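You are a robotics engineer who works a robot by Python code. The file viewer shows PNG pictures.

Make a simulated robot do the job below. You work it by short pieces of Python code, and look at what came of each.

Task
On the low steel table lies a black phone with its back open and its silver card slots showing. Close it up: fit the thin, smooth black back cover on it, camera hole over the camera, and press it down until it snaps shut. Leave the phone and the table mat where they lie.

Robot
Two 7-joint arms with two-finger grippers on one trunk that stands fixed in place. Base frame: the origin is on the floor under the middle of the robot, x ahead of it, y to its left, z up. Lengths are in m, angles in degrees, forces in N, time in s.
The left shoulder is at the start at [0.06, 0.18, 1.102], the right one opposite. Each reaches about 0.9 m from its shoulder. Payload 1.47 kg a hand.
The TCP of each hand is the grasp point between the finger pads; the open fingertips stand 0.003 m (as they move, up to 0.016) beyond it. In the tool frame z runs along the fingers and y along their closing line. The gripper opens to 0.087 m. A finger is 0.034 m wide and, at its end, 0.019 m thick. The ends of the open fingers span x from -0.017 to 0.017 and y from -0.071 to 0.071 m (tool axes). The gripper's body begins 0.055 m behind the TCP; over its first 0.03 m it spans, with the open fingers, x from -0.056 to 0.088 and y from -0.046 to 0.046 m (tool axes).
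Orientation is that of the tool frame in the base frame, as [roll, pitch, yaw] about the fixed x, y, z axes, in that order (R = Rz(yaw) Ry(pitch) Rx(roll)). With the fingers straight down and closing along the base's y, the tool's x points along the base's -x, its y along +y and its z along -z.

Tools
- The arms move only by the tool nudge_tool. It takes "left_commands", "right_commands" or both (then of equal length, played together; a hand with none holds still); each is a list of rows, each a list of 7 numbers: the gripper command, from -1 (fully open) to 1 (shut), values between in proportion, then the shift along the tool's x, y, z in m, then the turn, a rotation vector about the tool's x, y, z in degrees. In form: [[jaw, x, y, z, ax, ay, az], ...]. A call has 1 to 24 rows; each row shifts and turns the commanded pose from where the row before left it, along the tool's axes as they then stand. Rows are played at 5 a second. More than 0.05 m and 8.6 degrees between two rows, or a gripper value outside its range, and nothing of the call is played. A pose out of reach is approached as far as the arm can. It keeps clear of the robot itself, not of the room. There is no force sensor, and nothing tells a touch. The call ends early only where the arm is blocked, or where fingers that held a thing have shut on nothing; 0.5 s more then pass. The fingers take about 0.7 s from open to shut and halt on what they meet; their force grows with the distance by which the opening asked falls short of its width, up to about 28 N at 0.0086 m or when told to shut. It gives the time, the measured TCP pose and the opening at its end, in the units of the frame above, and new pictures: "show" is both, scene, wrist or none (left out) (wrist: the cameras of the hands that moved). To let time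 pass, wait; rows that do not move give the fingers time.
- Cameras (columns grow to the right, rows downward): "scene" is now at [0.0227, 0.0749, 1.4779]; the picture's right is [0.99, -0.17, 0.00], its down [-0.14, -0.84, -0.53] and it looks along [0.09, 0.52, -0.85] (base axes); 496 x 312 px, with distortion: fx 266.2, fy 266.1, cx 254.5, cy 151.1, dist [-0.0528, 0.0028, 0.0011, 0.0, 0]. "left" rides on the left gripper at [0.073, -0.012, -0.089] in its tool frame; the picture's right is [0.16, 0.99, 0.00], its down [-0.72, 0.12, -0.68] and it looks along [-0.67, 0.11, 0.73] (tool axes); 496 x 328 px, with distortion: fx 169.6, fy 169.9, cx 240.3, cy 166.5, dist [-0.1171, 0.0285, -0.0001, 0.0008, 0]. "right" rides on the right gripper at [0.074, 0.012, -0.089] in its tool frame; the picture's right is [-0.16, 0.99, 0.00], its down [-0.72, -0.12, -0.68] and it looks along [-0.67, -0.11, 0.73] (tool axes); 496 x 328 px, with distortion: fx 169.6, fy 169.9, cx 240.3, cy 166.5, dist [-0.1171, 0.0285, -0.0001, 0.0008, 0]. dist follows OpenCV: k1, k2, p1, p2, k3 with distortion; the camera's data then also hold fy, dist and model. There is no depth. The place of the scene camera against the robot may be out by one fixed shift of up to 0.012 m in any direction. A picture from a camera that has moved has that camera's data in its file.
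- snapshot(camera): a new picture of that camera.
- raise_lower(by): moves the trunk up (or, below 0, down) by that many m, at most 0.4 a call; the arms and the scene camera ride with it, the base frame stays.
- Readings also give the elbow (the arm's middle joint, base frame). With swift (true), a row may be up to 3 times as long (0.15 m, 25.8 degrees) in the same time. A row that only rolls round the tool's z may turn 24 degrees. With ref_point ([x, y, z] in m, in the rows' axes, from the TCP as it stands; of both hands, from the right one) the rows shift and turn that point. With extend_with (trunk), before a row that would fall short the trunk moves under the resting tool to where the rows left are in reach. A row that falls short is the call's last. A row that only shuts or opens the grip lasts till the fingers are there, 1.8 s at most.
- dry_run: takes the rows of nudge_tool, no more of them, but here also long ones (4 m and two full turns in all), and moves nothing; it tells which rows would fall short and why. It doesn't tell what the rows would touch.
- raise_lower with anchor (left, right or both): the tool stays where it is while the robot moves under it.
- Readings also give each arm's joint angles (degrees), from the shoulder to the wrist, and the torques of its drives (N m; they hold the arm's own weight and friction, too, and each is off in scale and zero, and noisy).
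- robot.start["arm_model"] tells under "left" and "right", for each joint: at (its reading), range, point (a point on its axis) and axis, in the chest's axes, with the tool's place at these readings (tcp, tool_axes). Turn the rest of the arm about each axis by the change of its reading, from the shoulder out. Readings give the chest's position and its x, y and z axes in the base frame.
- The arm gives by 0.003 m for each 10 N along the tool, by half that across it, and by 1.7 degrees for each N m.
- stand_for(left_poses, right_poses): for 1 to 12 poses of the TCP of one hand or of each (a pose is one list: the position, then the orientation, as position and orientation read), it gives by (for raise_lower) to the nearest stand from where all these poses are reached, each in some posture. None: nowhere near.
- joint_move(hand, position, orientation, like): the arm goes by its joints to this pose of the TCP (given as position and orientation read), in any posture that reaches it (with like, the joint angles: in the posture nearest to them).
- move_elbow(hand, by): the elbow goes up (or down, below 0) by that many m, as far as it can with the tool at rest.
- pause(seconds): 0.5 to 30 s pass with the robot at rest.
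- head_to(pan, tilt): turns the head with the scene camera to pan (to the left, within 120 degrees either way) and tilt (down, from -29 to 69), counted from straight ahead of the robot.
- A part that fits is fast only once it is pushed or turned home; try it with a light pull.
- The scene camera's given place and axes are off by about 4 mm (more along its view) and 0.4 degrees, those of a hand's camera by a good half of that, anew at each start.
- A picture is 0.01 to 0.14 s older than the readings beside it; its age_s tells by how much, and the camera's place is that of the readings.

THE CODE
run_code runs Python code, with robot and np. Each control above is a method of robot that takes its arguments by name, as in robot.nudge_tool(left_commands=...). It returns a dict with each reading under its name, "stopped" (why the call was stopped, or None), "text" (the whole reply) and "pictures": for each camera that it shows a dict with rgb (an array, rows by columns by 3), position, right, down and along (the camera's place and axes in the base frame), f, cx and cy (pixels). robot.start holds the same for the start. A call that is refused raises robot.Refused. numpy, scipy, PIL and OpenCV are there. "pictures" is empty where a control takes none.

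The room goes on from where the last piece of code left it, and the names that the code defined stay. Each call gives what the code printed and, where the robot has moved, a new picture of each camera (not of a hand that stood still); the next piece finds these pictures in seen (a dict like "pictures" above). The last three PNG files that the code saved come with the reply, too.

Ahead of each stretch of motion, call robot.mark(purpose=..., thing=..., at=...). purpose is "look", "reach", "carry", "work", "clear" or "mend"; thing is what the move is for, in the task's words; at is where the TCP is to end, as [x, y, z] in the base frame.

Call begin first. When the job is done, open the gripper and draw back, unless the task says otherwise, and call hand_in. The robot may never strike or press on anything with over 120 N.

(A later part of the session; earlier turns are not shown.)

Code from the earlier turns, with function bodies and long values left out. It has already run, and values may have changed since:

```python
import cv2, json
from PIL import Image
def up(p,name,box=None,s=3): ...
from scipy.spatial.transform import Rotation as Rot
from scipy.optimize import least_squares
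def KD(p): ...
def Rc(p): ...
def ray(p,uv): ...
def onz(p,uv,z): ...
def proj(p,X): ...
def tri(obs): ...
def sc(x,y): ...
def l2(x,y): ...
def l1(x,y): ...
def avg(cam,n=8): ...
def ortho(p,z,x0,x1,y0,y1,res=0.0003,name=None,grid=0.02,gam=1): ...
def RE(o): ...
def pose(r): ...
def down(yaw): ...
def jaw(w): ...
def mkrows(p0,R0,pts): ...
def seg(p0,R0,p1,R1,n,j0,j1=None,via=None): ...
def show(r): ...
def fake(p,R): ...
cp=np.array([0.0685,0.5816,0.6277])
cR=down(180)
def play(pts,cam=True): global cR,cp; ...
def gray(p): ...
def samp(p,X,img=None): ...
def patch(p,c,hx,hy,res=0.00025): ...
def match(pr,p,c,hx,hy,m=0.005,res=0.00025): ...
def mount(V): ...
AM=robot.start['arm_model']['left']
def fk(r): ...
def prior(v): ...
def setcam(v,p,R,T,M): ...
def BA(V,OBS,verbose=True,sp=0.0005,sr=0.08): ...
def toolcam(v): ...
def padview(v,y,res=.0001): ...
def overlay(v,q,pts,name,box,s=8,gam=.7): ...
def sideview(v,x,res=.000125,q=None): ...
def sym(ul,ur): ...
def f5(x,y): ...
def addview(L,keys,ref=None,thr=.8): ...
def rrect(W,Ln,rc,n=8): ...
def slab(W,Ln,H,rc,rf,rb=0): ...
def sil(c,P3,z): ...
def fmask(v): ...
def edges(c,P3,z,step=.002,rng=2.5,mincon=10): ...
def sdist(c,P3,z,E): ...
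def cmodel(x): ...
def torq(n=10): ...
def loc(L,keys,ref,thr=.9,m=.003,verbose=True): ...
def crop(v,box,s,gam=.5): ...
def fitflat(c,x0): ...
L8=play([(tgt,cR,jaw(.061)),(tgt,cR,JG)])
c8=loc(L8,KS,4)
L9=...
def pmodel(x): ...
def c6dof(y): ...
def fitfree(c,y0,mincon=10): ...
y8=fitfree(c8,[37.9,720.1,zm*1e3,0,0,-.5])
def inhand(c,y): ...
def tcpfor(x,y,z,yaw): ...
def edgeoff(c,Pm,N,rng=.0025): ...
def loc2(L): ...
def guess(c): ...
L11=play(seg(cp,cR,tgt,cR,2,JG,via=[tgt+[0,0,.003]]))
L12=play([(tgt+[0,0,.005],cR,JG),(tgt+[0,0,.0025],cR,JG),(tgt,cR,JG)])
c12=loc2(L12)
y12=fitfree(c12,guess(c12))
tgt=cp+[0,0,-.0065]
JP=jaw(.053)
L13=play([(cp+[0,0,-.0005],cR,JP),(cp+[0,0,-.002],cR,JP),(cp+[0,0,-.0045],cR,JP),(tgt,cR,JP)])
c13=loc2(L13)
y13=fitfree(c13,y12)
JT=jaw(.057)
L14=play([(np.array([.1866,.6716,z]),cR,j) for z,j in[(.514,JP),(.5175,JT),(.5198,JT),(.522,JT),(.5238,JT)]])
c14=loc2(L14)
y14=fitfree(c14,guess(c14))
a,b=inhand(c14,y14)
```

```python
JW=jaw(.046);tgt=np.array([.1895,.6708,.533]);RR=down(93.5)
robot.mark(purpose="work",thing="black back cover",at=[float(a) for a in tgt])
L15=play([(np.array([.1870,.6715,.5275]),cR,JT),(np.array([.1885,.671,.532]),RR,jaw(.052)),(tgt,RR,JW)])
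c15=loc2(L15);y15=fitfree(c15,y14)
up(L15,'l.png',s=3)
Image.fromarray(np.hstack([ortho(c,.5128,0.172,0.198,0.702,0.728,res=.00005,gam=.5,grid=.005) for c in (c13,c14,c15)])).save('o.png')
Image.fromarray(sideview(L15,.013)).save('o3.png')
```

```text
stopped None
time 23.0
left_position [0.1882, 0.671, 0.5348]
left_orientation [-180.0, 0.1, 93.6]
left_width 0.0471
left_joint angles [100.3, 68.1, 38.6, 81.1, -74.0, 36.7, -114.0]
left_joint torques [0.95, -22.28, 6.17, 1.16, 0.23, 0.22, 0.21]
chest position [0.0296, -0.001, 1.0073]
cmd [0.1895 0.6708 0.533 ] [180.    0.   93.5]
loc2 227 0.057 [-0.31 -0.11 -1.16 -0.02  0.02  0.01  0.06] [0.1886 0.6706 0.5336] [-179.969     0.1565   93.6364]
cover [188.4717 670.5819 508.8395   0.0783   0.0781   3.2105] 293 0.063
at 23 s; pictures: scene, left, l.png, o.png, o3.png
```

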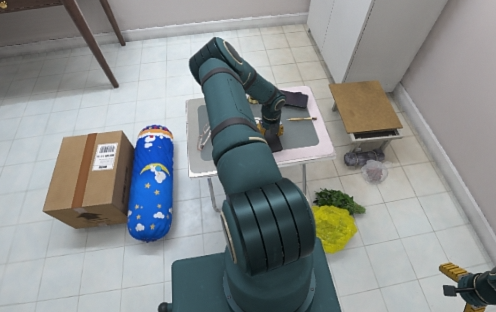

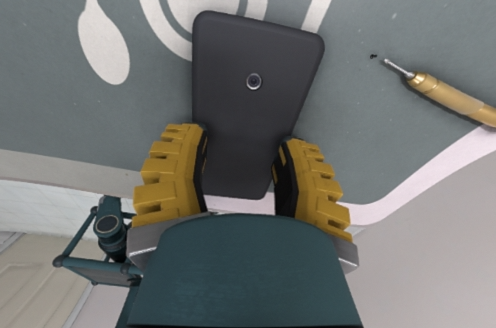

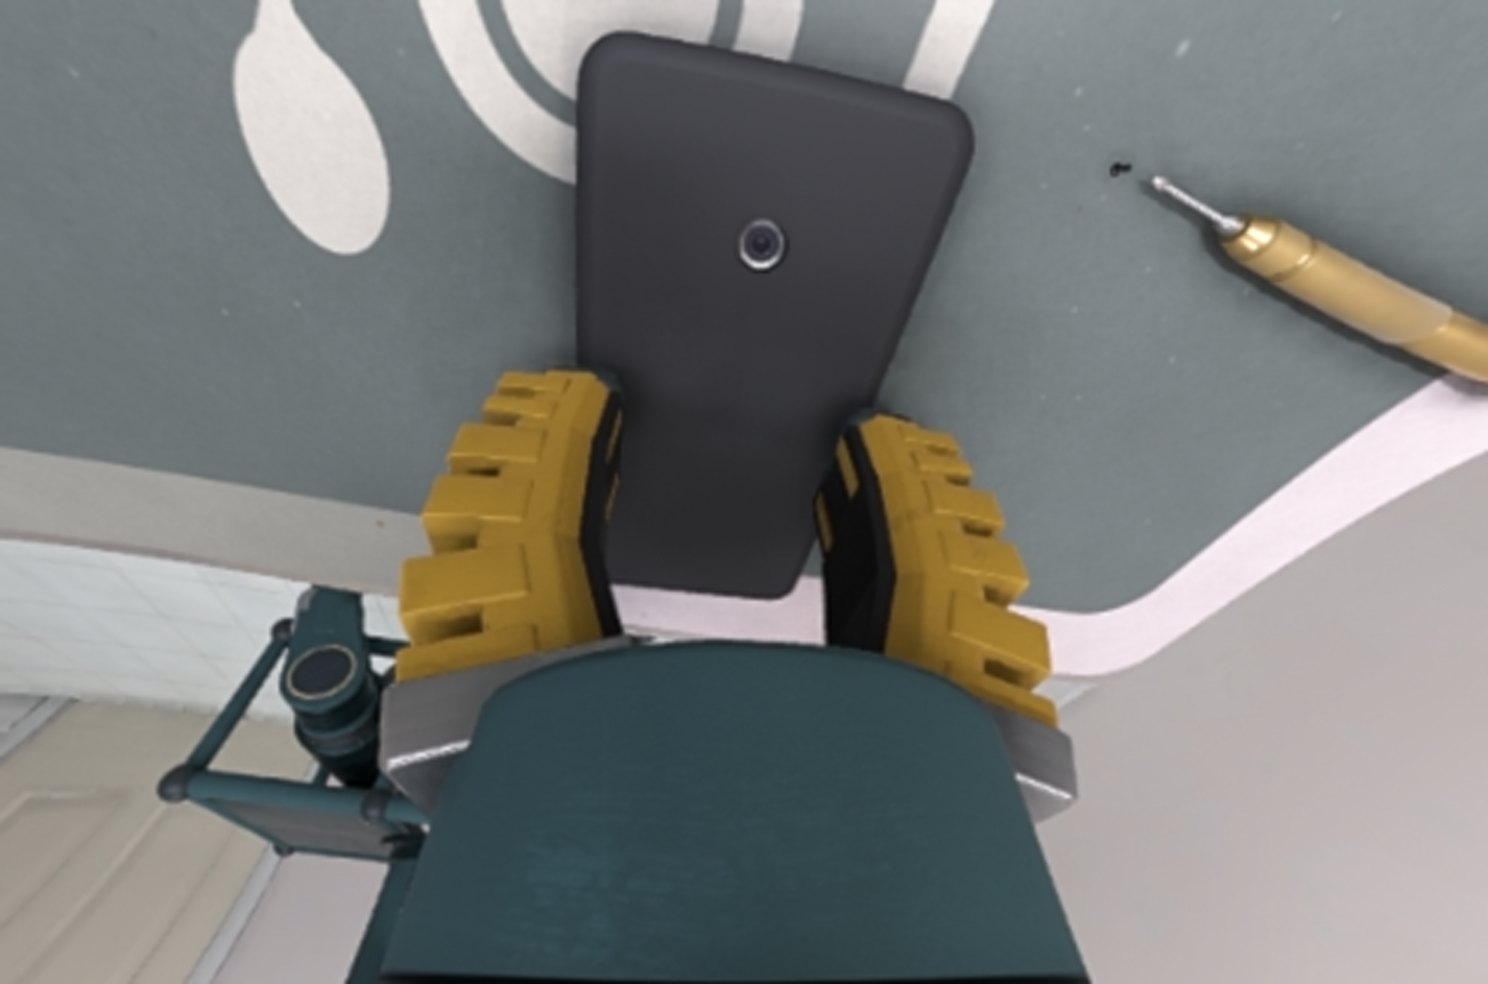

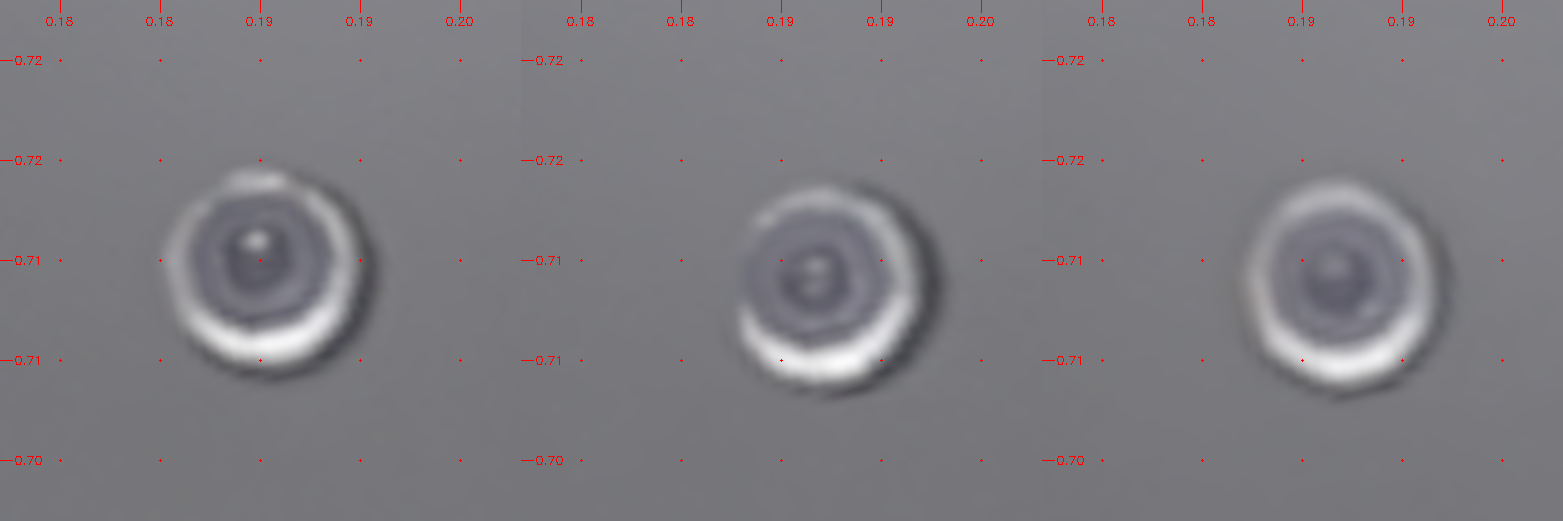

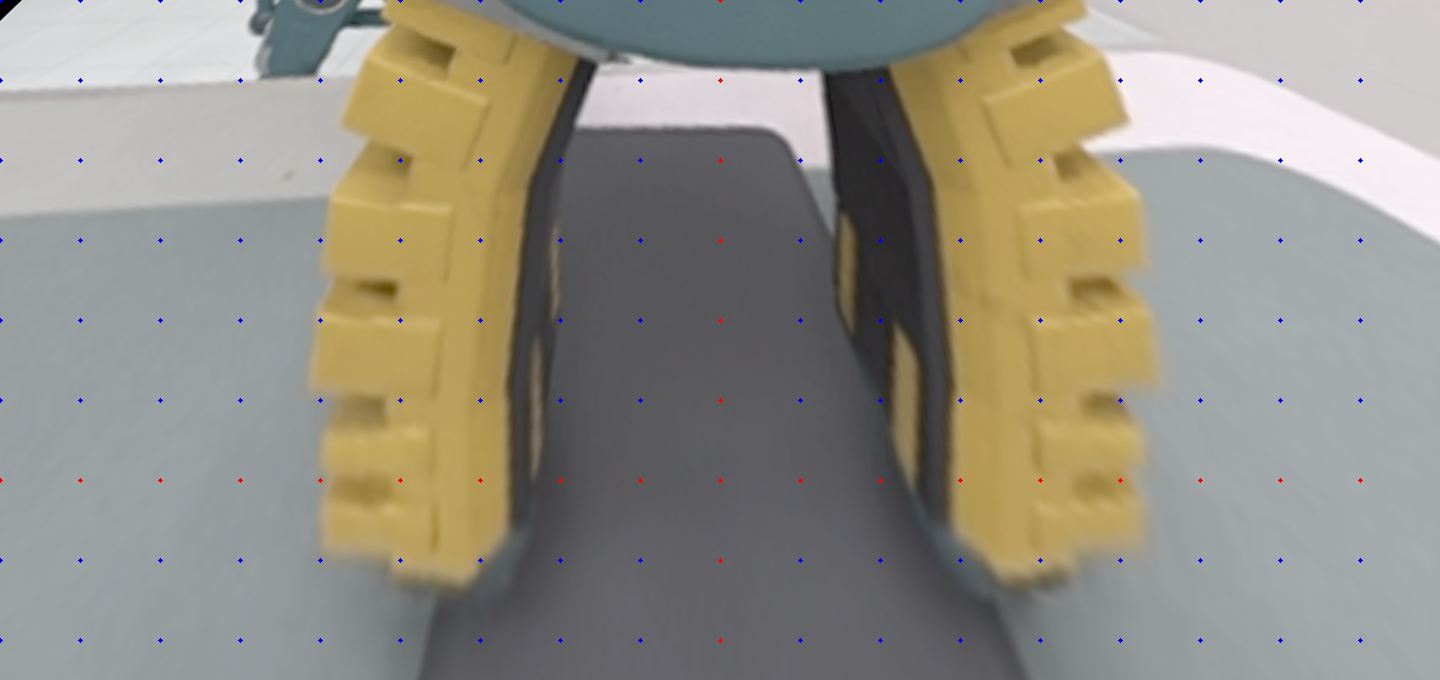

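```python
JW=jaw(.040);x0,y0=.1892,.6712
robot.mark(purpose="work",thing="black back cover",at=[x0,y0,.513])
L16=play([(np.array([x0,y0,z]),RR,JW) for z in(.5322,.5305,.528,.524,.520,.516,.513)])
c16=loc2(L16);y16=fitfree(c16,y15)
up(L16,'l.png',s=3)
Image.fromarray(np.hstack([ortho(c,.5128,0.172,0.198,0.702,0.728,res=.00005,gam=.5,grid=.005) for c in (c15,c16)])).save('o.png')
Image.fromarray(sideview(L16,.013)).save('o3.png')
```

```text
stopped None
time 25.3
left_position [0.1886, 0.673, 0.5265]
left_orientation [180.0, -0.3, 93.7]
left_width 0.0439
left_joint angles [99.6, 69.5, 38.0, 79.2, -74.0, 36.4, -114.5]
left_joint torques [0.93, -11.15, 1.42, 1.48, -0.22, -0.7, 0.33]
chest position [0.0296, -0.0019, 1.0078]
cmd [0.1892 0.6712 0.513 ] [180.    0.   93.5]
loc2 237 0.056 [-0.02 -0.53 -0.39  0.01 -0.01  0.02  0.06] [0.1887 0.6725 0.5255] [-179.9552   -0.2206   93.7008]
cover [188.5518 670.7544 508.7149  -0.0203   0.209    3.1779] 272 0.058
at 25 s; pictures: scene, left, l.png, o.png, o3.png
```

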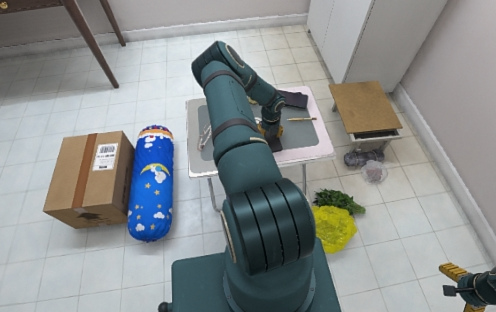

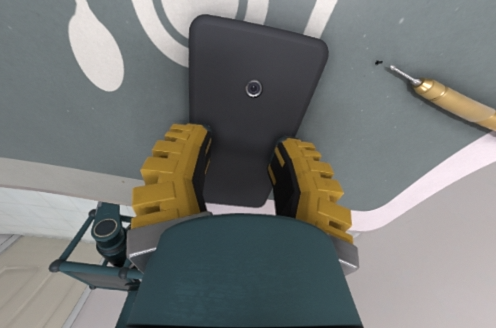

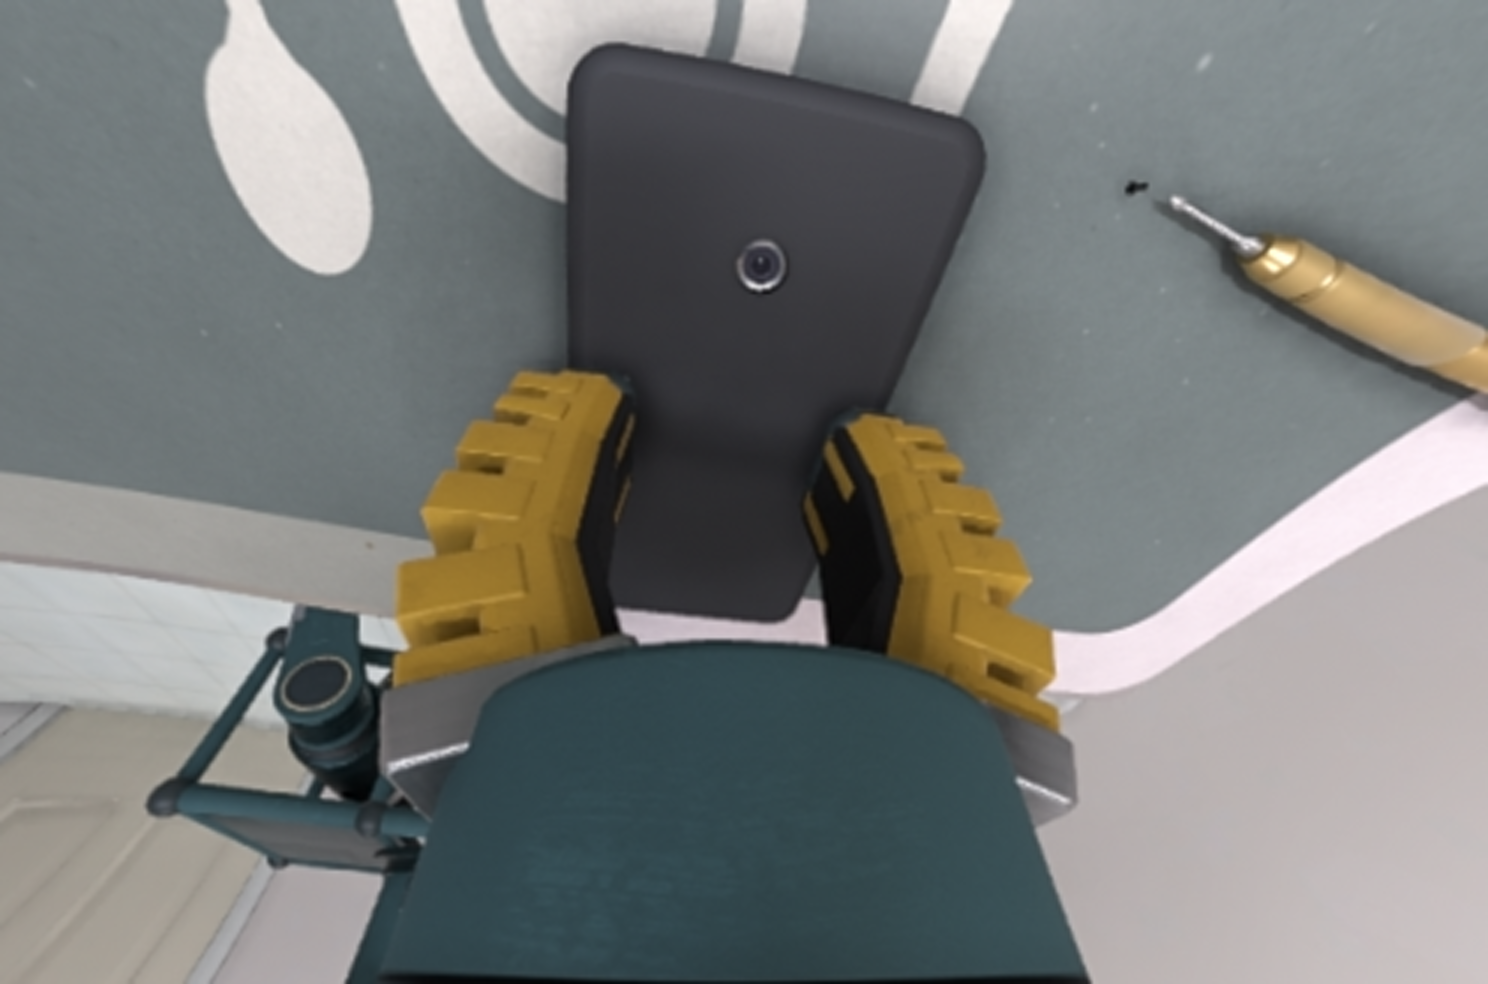

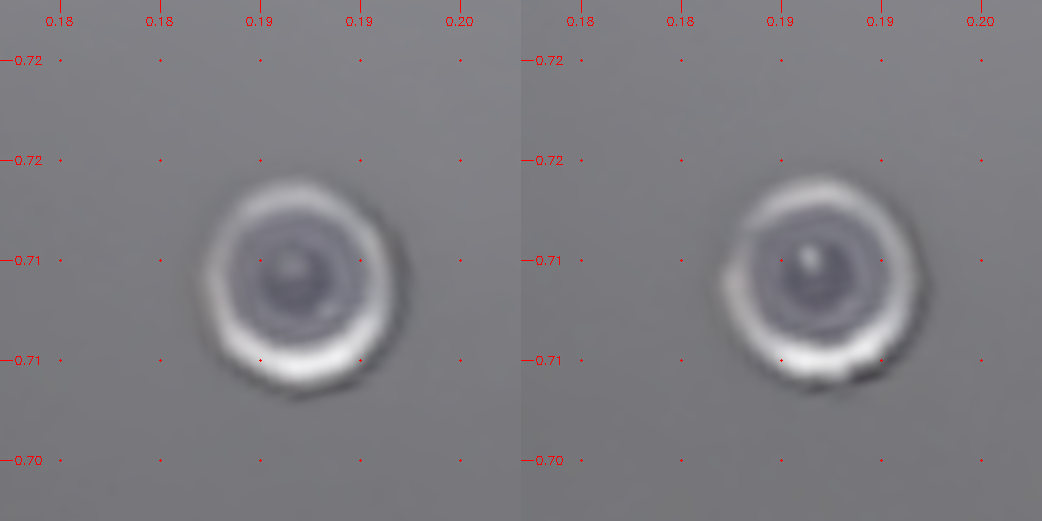

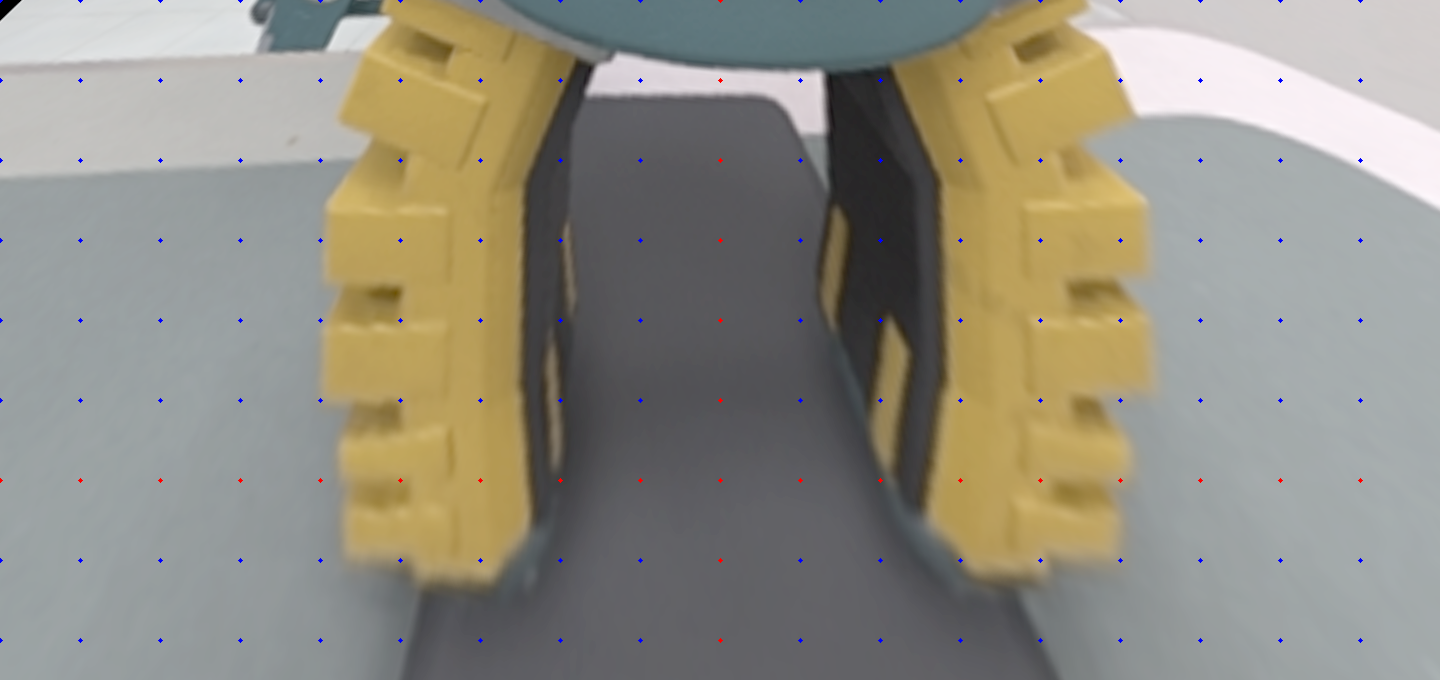

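```python
def jac(r):
    q=np.radians(np.array(r['left_joint angles'])-AM['at']);R=Rot.identity();t=np.zeros(3);ax=[];pt=[]
    for i in range(7):
        a=np.array(AM['axis'][i]);a/=np.linalg.norm(a);o=np.array(AM['point'][i]);ax.append(R.apply(a));pt.append(R.apply(o)+t)
        Q=Rot.from_rotvec(a*q[i]);t=t+R.apply(o-Q.apply(o));R=R*Q
    p=R.apply(AM['tcp'])+t
    return np.array([np.cross(a,p-o) for a,o in zip(ax,pt)])
def force(L,Lref):
    J=jac(L['r']);d=np.array(L['r']['left_joint torques'])-Lref['r']['left_joint torques'];return np.linalg.lstsq(J,d,rcond=None)[0]
for L in (L12,L13,L14,L16): print(force(L,L15))
print(force(L8,L9))
```

```text
[ 1.256   0.6647 -8.0572]
[  2.3113   2.725  -25.5182]
[ 0.5804  0.5416 -0.9051]
[  2.6431   5.5064 -29.4059]
[-1.2546  3.8513 -7.7189]
at 25 s; pictures: none, as the robot has not moved
```

```python
x1,y1=.1884,.6712;RT=down(93.25);JO=jaw(.071);JT=jaw(.058)
robot.mark(purpose="work",thing="black back cover",at=[x1,y1,.5163])
pts=[(np.array([x0,y0,z]),RR,JW) for z in(.510,.507,.507,.514,.522,.529)]
pts+=[(np.array([x1,y1,z]),RT,j) for z,j in[(.532,jaw(.058)),(.533,JO),(.532,JO),(.529,JO),(.524,JO),(.519,JO),(.5163,JO),(.5163,JT)]]
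L17=play(pts)
c17=loc2(L17);y17=fitfree(c17,y15);a,b=inhand(c17,y17);print(a,b.as_euler('xyz',degrees=True),force(L17,L15))
up(L17,'l.png',s=3)
Image.fromarray(np.hstack([ortho(c,.5128,0.172,0.198,0.702,0.728,res=.00005,gam=.5,grid=.005) for c in (c15,c16,c17)])).save('o.png')
Image.fromarray(sideview(L17,.013)).save('o3.png')
```

```text
stopped None
time 29.2
left_position [0.1871, 0.6709, 0.5169]
left_orientation [-179.9, 0.1, 93.0]
left_width 0.0616
left_joint angles [100.0, 70.6, 38.4, 78.7, -74.8, 36.5, -115.1]
left_joint torques [0.87, -20.71, 5.43, 0.91, 0.17, 0.14, 0.17]
chest position [0.0313, -0.0005, 1.0081]
cmd [0.1884 0.6712 0.5163] [180.     0.    93.25]
loc2 225 0.057 [-0.91 -0.11 -0.08 -0.    0.   -0.    0.05] [0.187  0.6708 0.5176] [-179.9732    0.1269   93.0746]
cover [188.1426 670.4324 508.9487   0.2757   1.4064   3.2971] 242 0.054
[-0.0004  0.0012  0.0087] [-179.5974   -1.3791   89.7743] [ 0.5159  1.3951 -4.8126]
at 29 s; pictures: scene, left, l.png, o.png, o3.png
```

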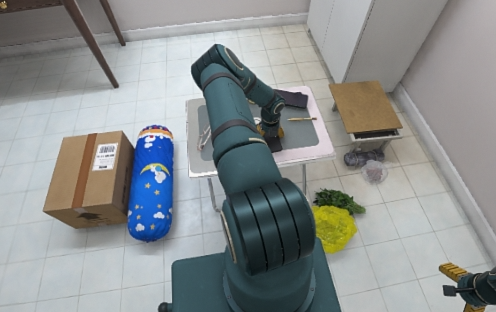

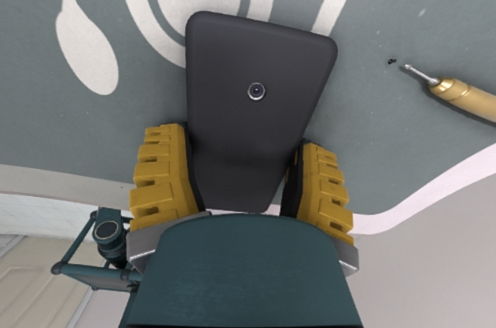

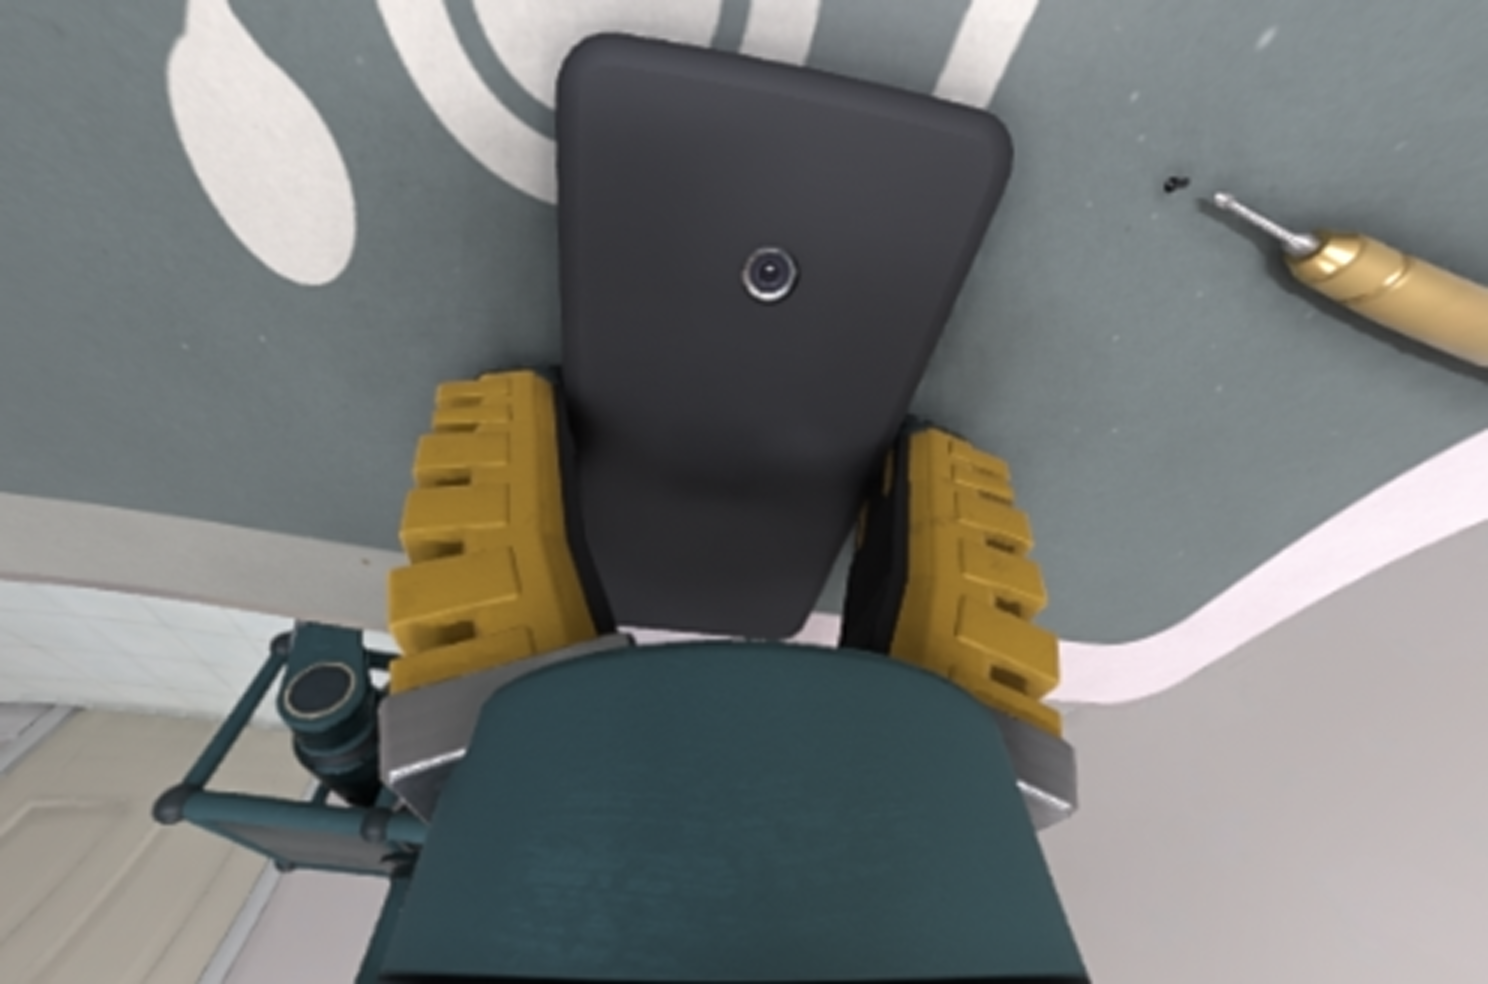

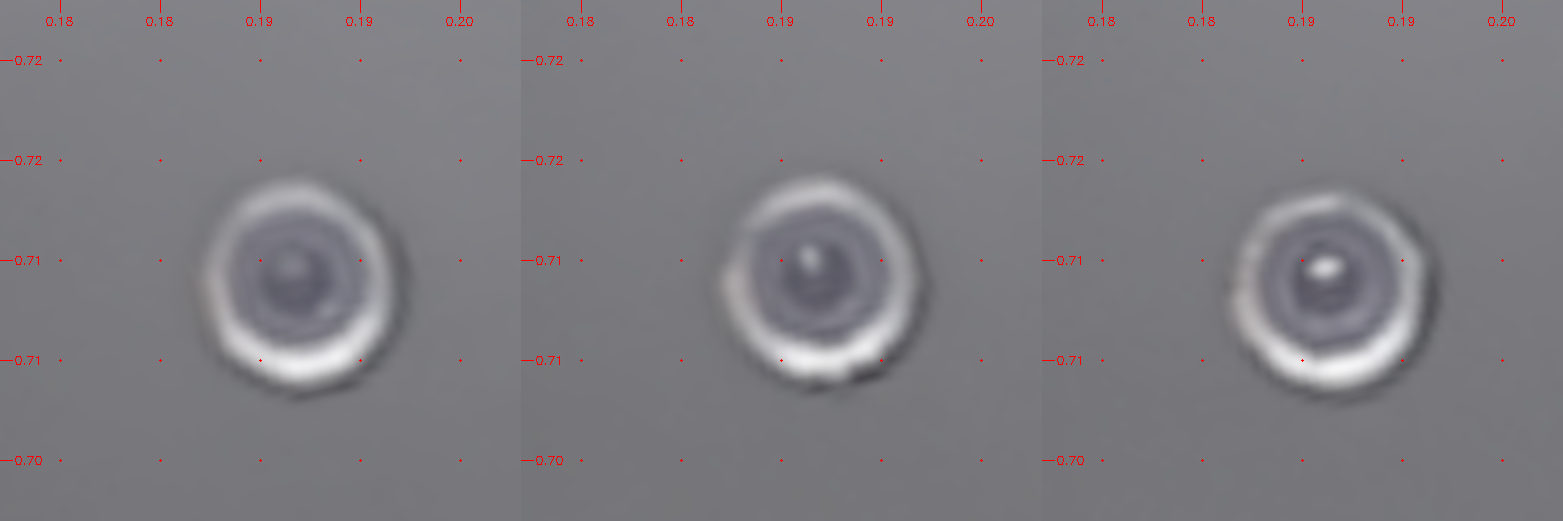

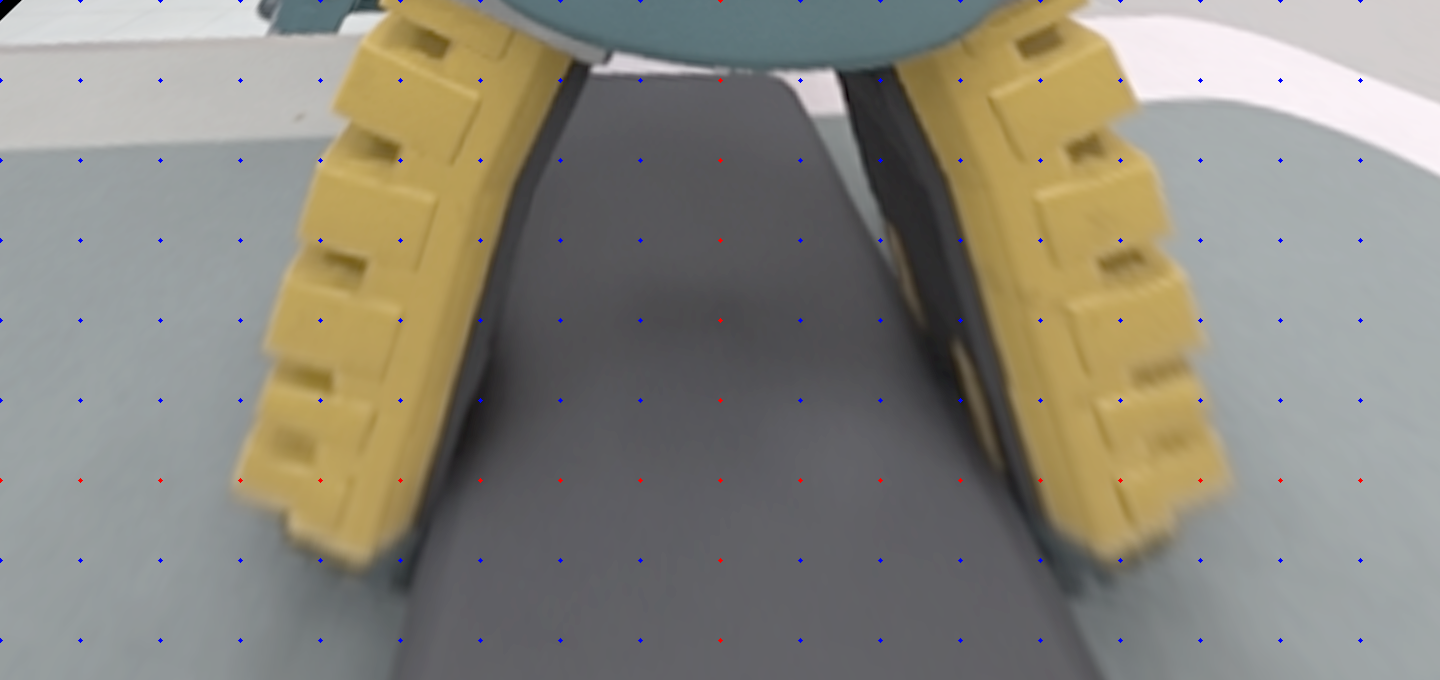

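```python
robot.mark(purpose="work",thing="black back cover",at=[x1,y1,.5205])
L18=play([(np.array([x1,y1,z]),RT,JT) for z in(.5176,.5192,.5205)])
c18=loc2(L18);y18=fitfree(c18,y17+[0,0,1.5,0,0,0]);a,b=inhand(c18,y18);print(a,b.as_euler('xyz',degrees=True),force(L18,L15))
up(L18,'l.png',s=3)
Image.fromarray(np.hstack([crop(v,(242,76,272,106),14) for v in (L11,L12,L17,L18)])).save('o.png')
```

```text
stopped None
time 30.2
left_position [0.1881, 0.672, 0.5224]
left_orientation [-179.8, 0.1, 93.0]
left_width 0.0601
left_joint angles [100.0, 70.1, 38.5, 79.1, -74.6, 36.7, -115.2]
left_joint torques [0.99, -22.1, 5.88, 1.29, 0.15, 0.21, 0.29]
chest position [0.0313, -0.0005, 1.0081]
cmd [0.1884 0.6712 0.5205] [180.     0.    93.25]
loc2 230 0.061 [-1.26 -0.06 -0.43 -0.01 -0.05  0.07  0.05] [0.1871 0.6717 0.5214] [-179.9183    0.111    93.0728]
cover [187.9208 671.1145 508.8856   0.0553   0.0662   2.7411] 290 0.059
[-0.0006  0.0008  0.0125] [-179.8332    0.0149   90.3316] [-0.1909 -0.1787 -0.3391]
at 30 s; pictures: scene, left, l.png, o.png
```

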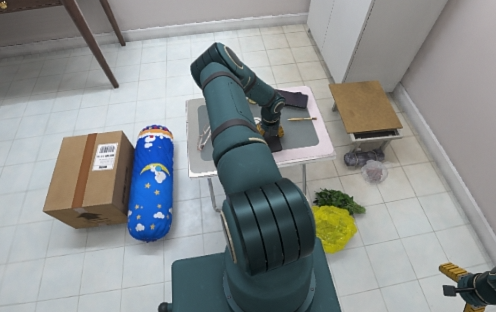

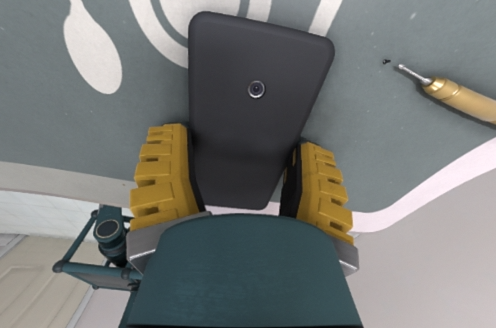

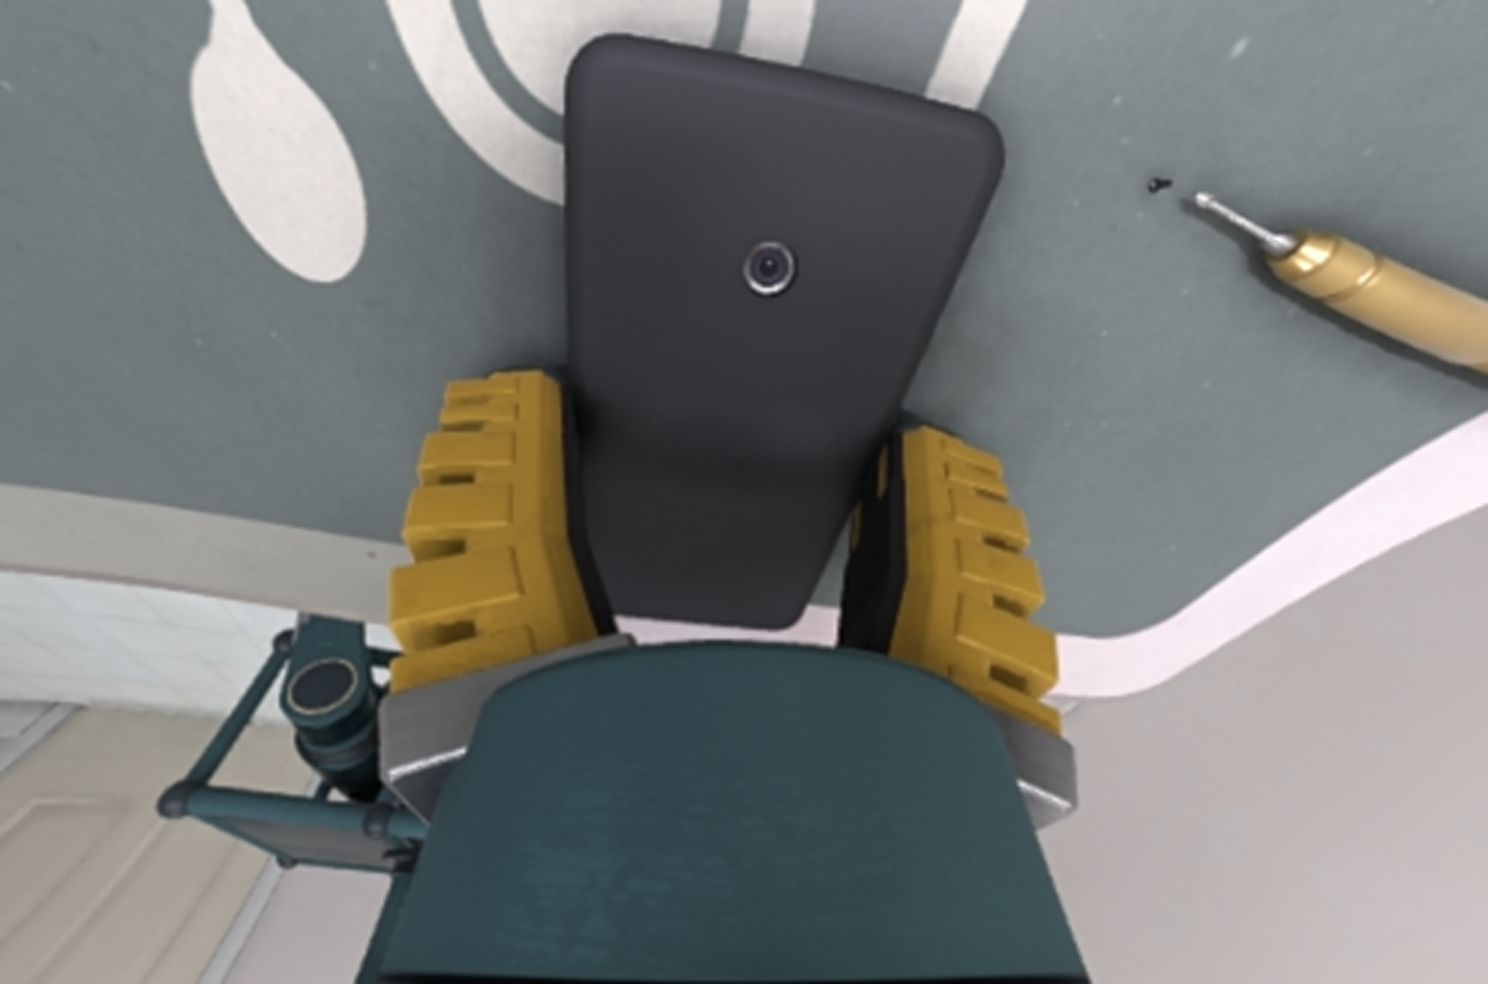

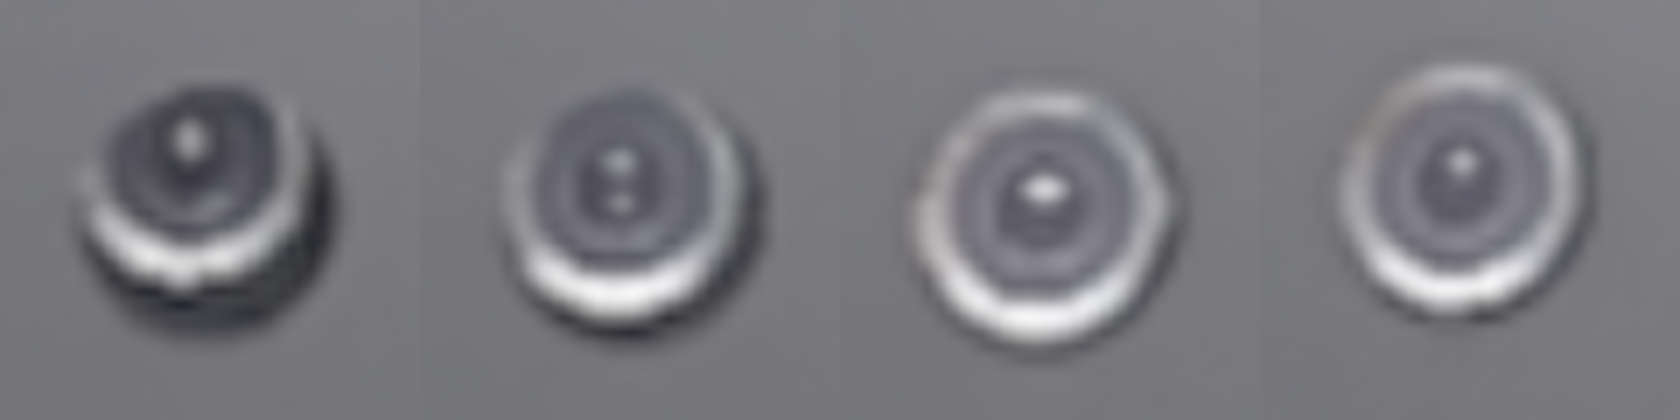

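```python
ims=[]
import itertools
for nm,c,y in (('8',c8,y8),('12',c12,y12),('13',c13,y13),('14',c14,y14),('15',c15,y15),('16',c16,y16),('17',c17,y17),('18',c18,y18)):
    z=y[2]*1e-3;eu=edges(c,c6dof(y),z,step=.001);e=onz(c,eu,z);l=Rot.from_euler('z',-y[5],degrees=True).apply(e-y[:3]*1e-3)
    k=(l[:,1]>.025)|(l[:,1]<-.05);e=e[k];l=l[k];w=np.where(l[:,1]<-.07,.4,1)
    s=least_squares(lambda d:w*sdist(c,c6dof(y+d-10),z,e)*1e3,np.full(6,10.),loss='soft_l1',f_scale=.1,diff_step=1e-4)
    f=lambda d:np.r_[y[:3]+d[:3]-10,0,0,y[5]+d[3]-10]
    s2=least_squares(lambda d:w*sdist(c,c6dof(f(d)),z,e)*1e3,np.full(4,10.),loss='soft_l1',f_scale=.1,diff_step=1e-4)
    print(nm,(y+s.x-10).round(2),round(s.cost,2),'level:',f(s2.x).round(2),round(s2.cost,2))
    if nm in('16','17','18'):
        im=ortho(c,z,0.135,0.245,0.585,0.76,res=.0002,gam=.6,grid=None);Q,h=sil(c,c6dof(f(s2.x)),z)
        ff=lambda Q:np.round(np.c_[(Q[:,0]-.135),(.76-Q[:,1])]/.0002).astype(np.int32)
        cv2.polylines(im,[ff(Q[h.vertices])],True,(0,255,0),1)
        for u in ff(e): cv2.circle(im,tuple(int(a) for a in u),1,(255,0,0),-1)
        ims.append(im)
Image.fromarray(np.hstack(ims)).save('o.png')
```

```text
8 [ 38.09 720.08 503.36   0.16   0.97  -0.43] 0.37 level: [ 37.88 720.08 503.25   0.     0.    -0.51] 0.43
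12 [186.91 670.92 510.22   0.25   0.69   3.58] 0.44 level: [186.73 670.91 510.18   0.     0.     3.47] 0.6
13 [187.07 671.43 509.58   0.23   1.09   3.49] 0.52 level: [186.83 671.41 509.46   0.     0.     3.39] 0.6
14 [189.09 670.67 509.24   0.05   1.87   3.37] 0.57 level: [188.83 670.65 508.73   0.     0.     3.34] 1.7
15 [188.49 670.58 508.82   0.08   0.1    3.23] 0.5 level: [188.47 670.6  508.78   0.     0.     3.21] 0.56
16 [188.58 670.76 508.7   -0.02   0.23   3.2 ] 0.55 level: [188.55 670.75 508.67   0.     0.     3.2 ] 0.57
17 [188.23 670.44 508.94   0.34   1.65   3.35] 0.42 level: [187.85 670.41 508.83   0.     0.     3.19] 0.57
18 [187.94 671.12 508.88   0.06   0.16   2.75] 0.53 level: [187.91 671.13 508.84   0.     0.     2.73] 0.58
at 30 s; pictures: o.png
```

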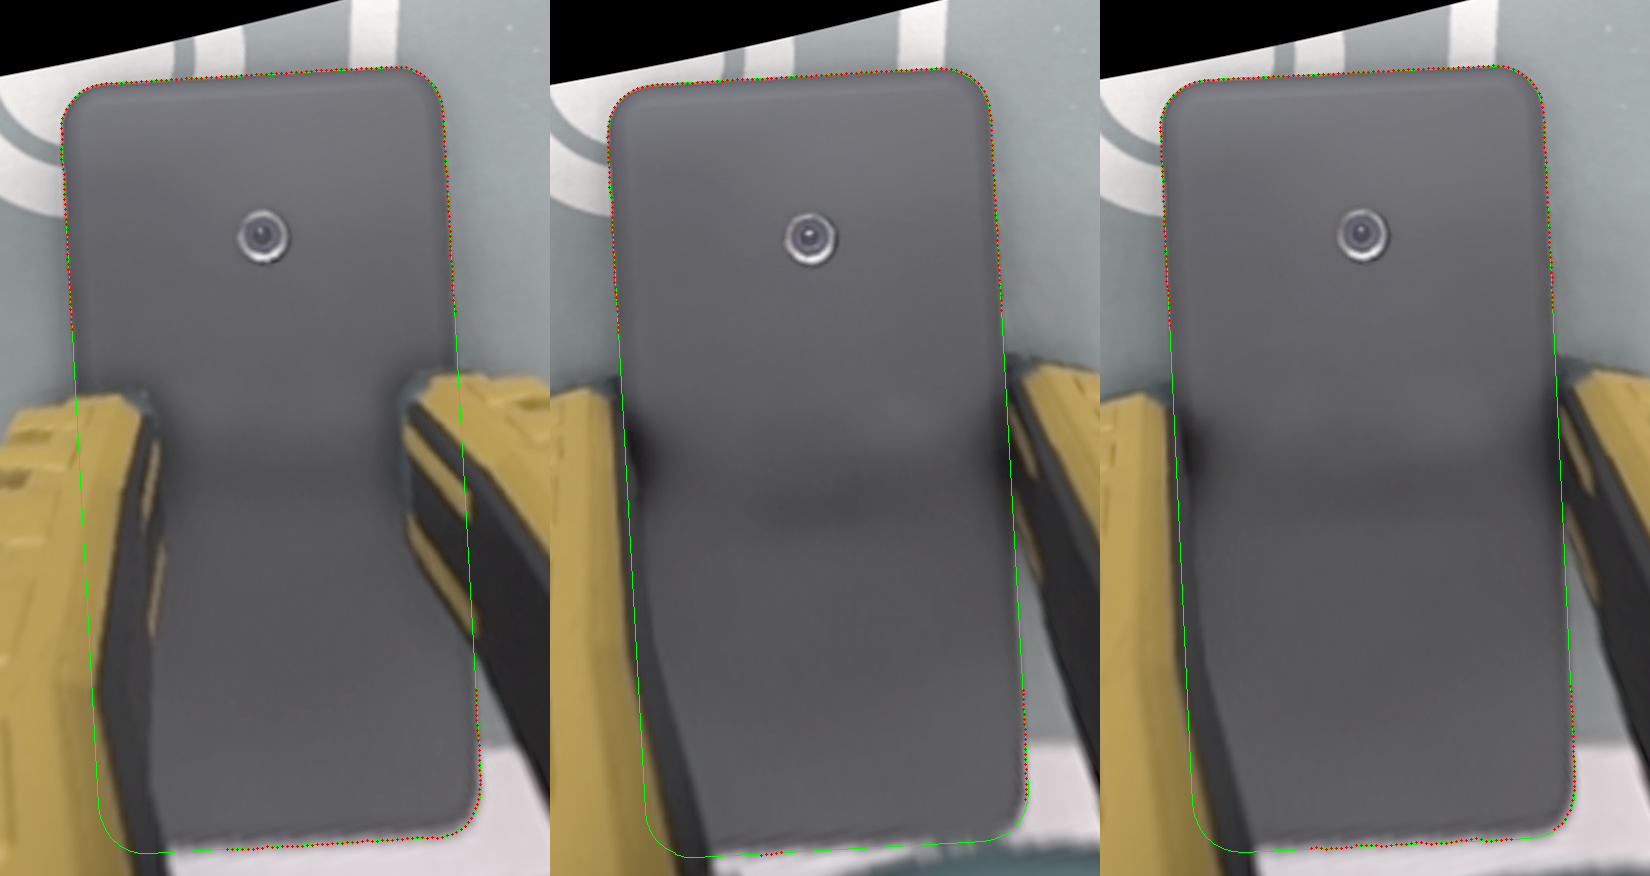

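```python
x1,y1=.1884,.6712;RT=down(93.0);JT=jaw(.056);JO=jaw(.072)
robot.mark(purpose="work",thing="black back cover",at=[x1,y1,.5188])
pts=[(np.array([x1,y1,z]),RT,j) for z,j in[(.5205,JO),(.5185,JO),(.5155,JO),(.5135,JO),(.5135,JT),(.5146,JT),(.516,JT),(.5175,JT),(.5188,JT)]]
pts[0]=(cp,cR,JO)
L19=play(pts)
c19=loc2(L19)
for dz in (0,3):
    y19=fitfree(c19,y18+[0,0,dz,0,0,0]);a,b=inhand(c19,y19);print(a,b.as_euler('xyz',degrees=True),force(L19,L15))
up(L19,'l.png',s=3)
Image.fromarray(np.hstack([crop(v,(242,78,272,108),14) for v in (L11,L12,L18,L19)])).save('o.png')
```

```text
stopped None
time 33.6
left_position [0.1877, 0.6711, 0.5193]
left_orientation [-179.9, 0.1, 93.0]
left_width 0.0601
left_joint angles [99.9, 70.3, 38.2, 79.0, -74.5, 36.3, -115.1]
left_joint torques [0.84, -22.55, 6.05, 1.03, 0.09, 0.33, 0.25]
chest position [0.0313, -0.0003, 1.0081]
cmd [0.1884 0.6712 0.5188] [180.   0.  93.]
loc2 227 0.058 [-0.94 -0.    0.02 -0.01 -0.02 -0.01  0.06] [0.1871 0.6707 0.5192] [179.9736   0.1548  93.0608]
cover [188.0805 670.4817 509.0422   0.0859   0.8293   2.7052] 260 0.061
[-0.0003  0.001   0.0102] [-179.7595   -0.8567   90.3534] [-0.0767  0.176   0.2849]
cover [188.0744 670.4792 509.0494   0.0818   0.8343   2.6983] 260 0.061
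[-0.0003  0.001   0.0102] [-179.7636   -0.8617   90.3602] [-0.0767  0.176   0.2849]
at 34 s; pictures: scene, l.png, o.png
```

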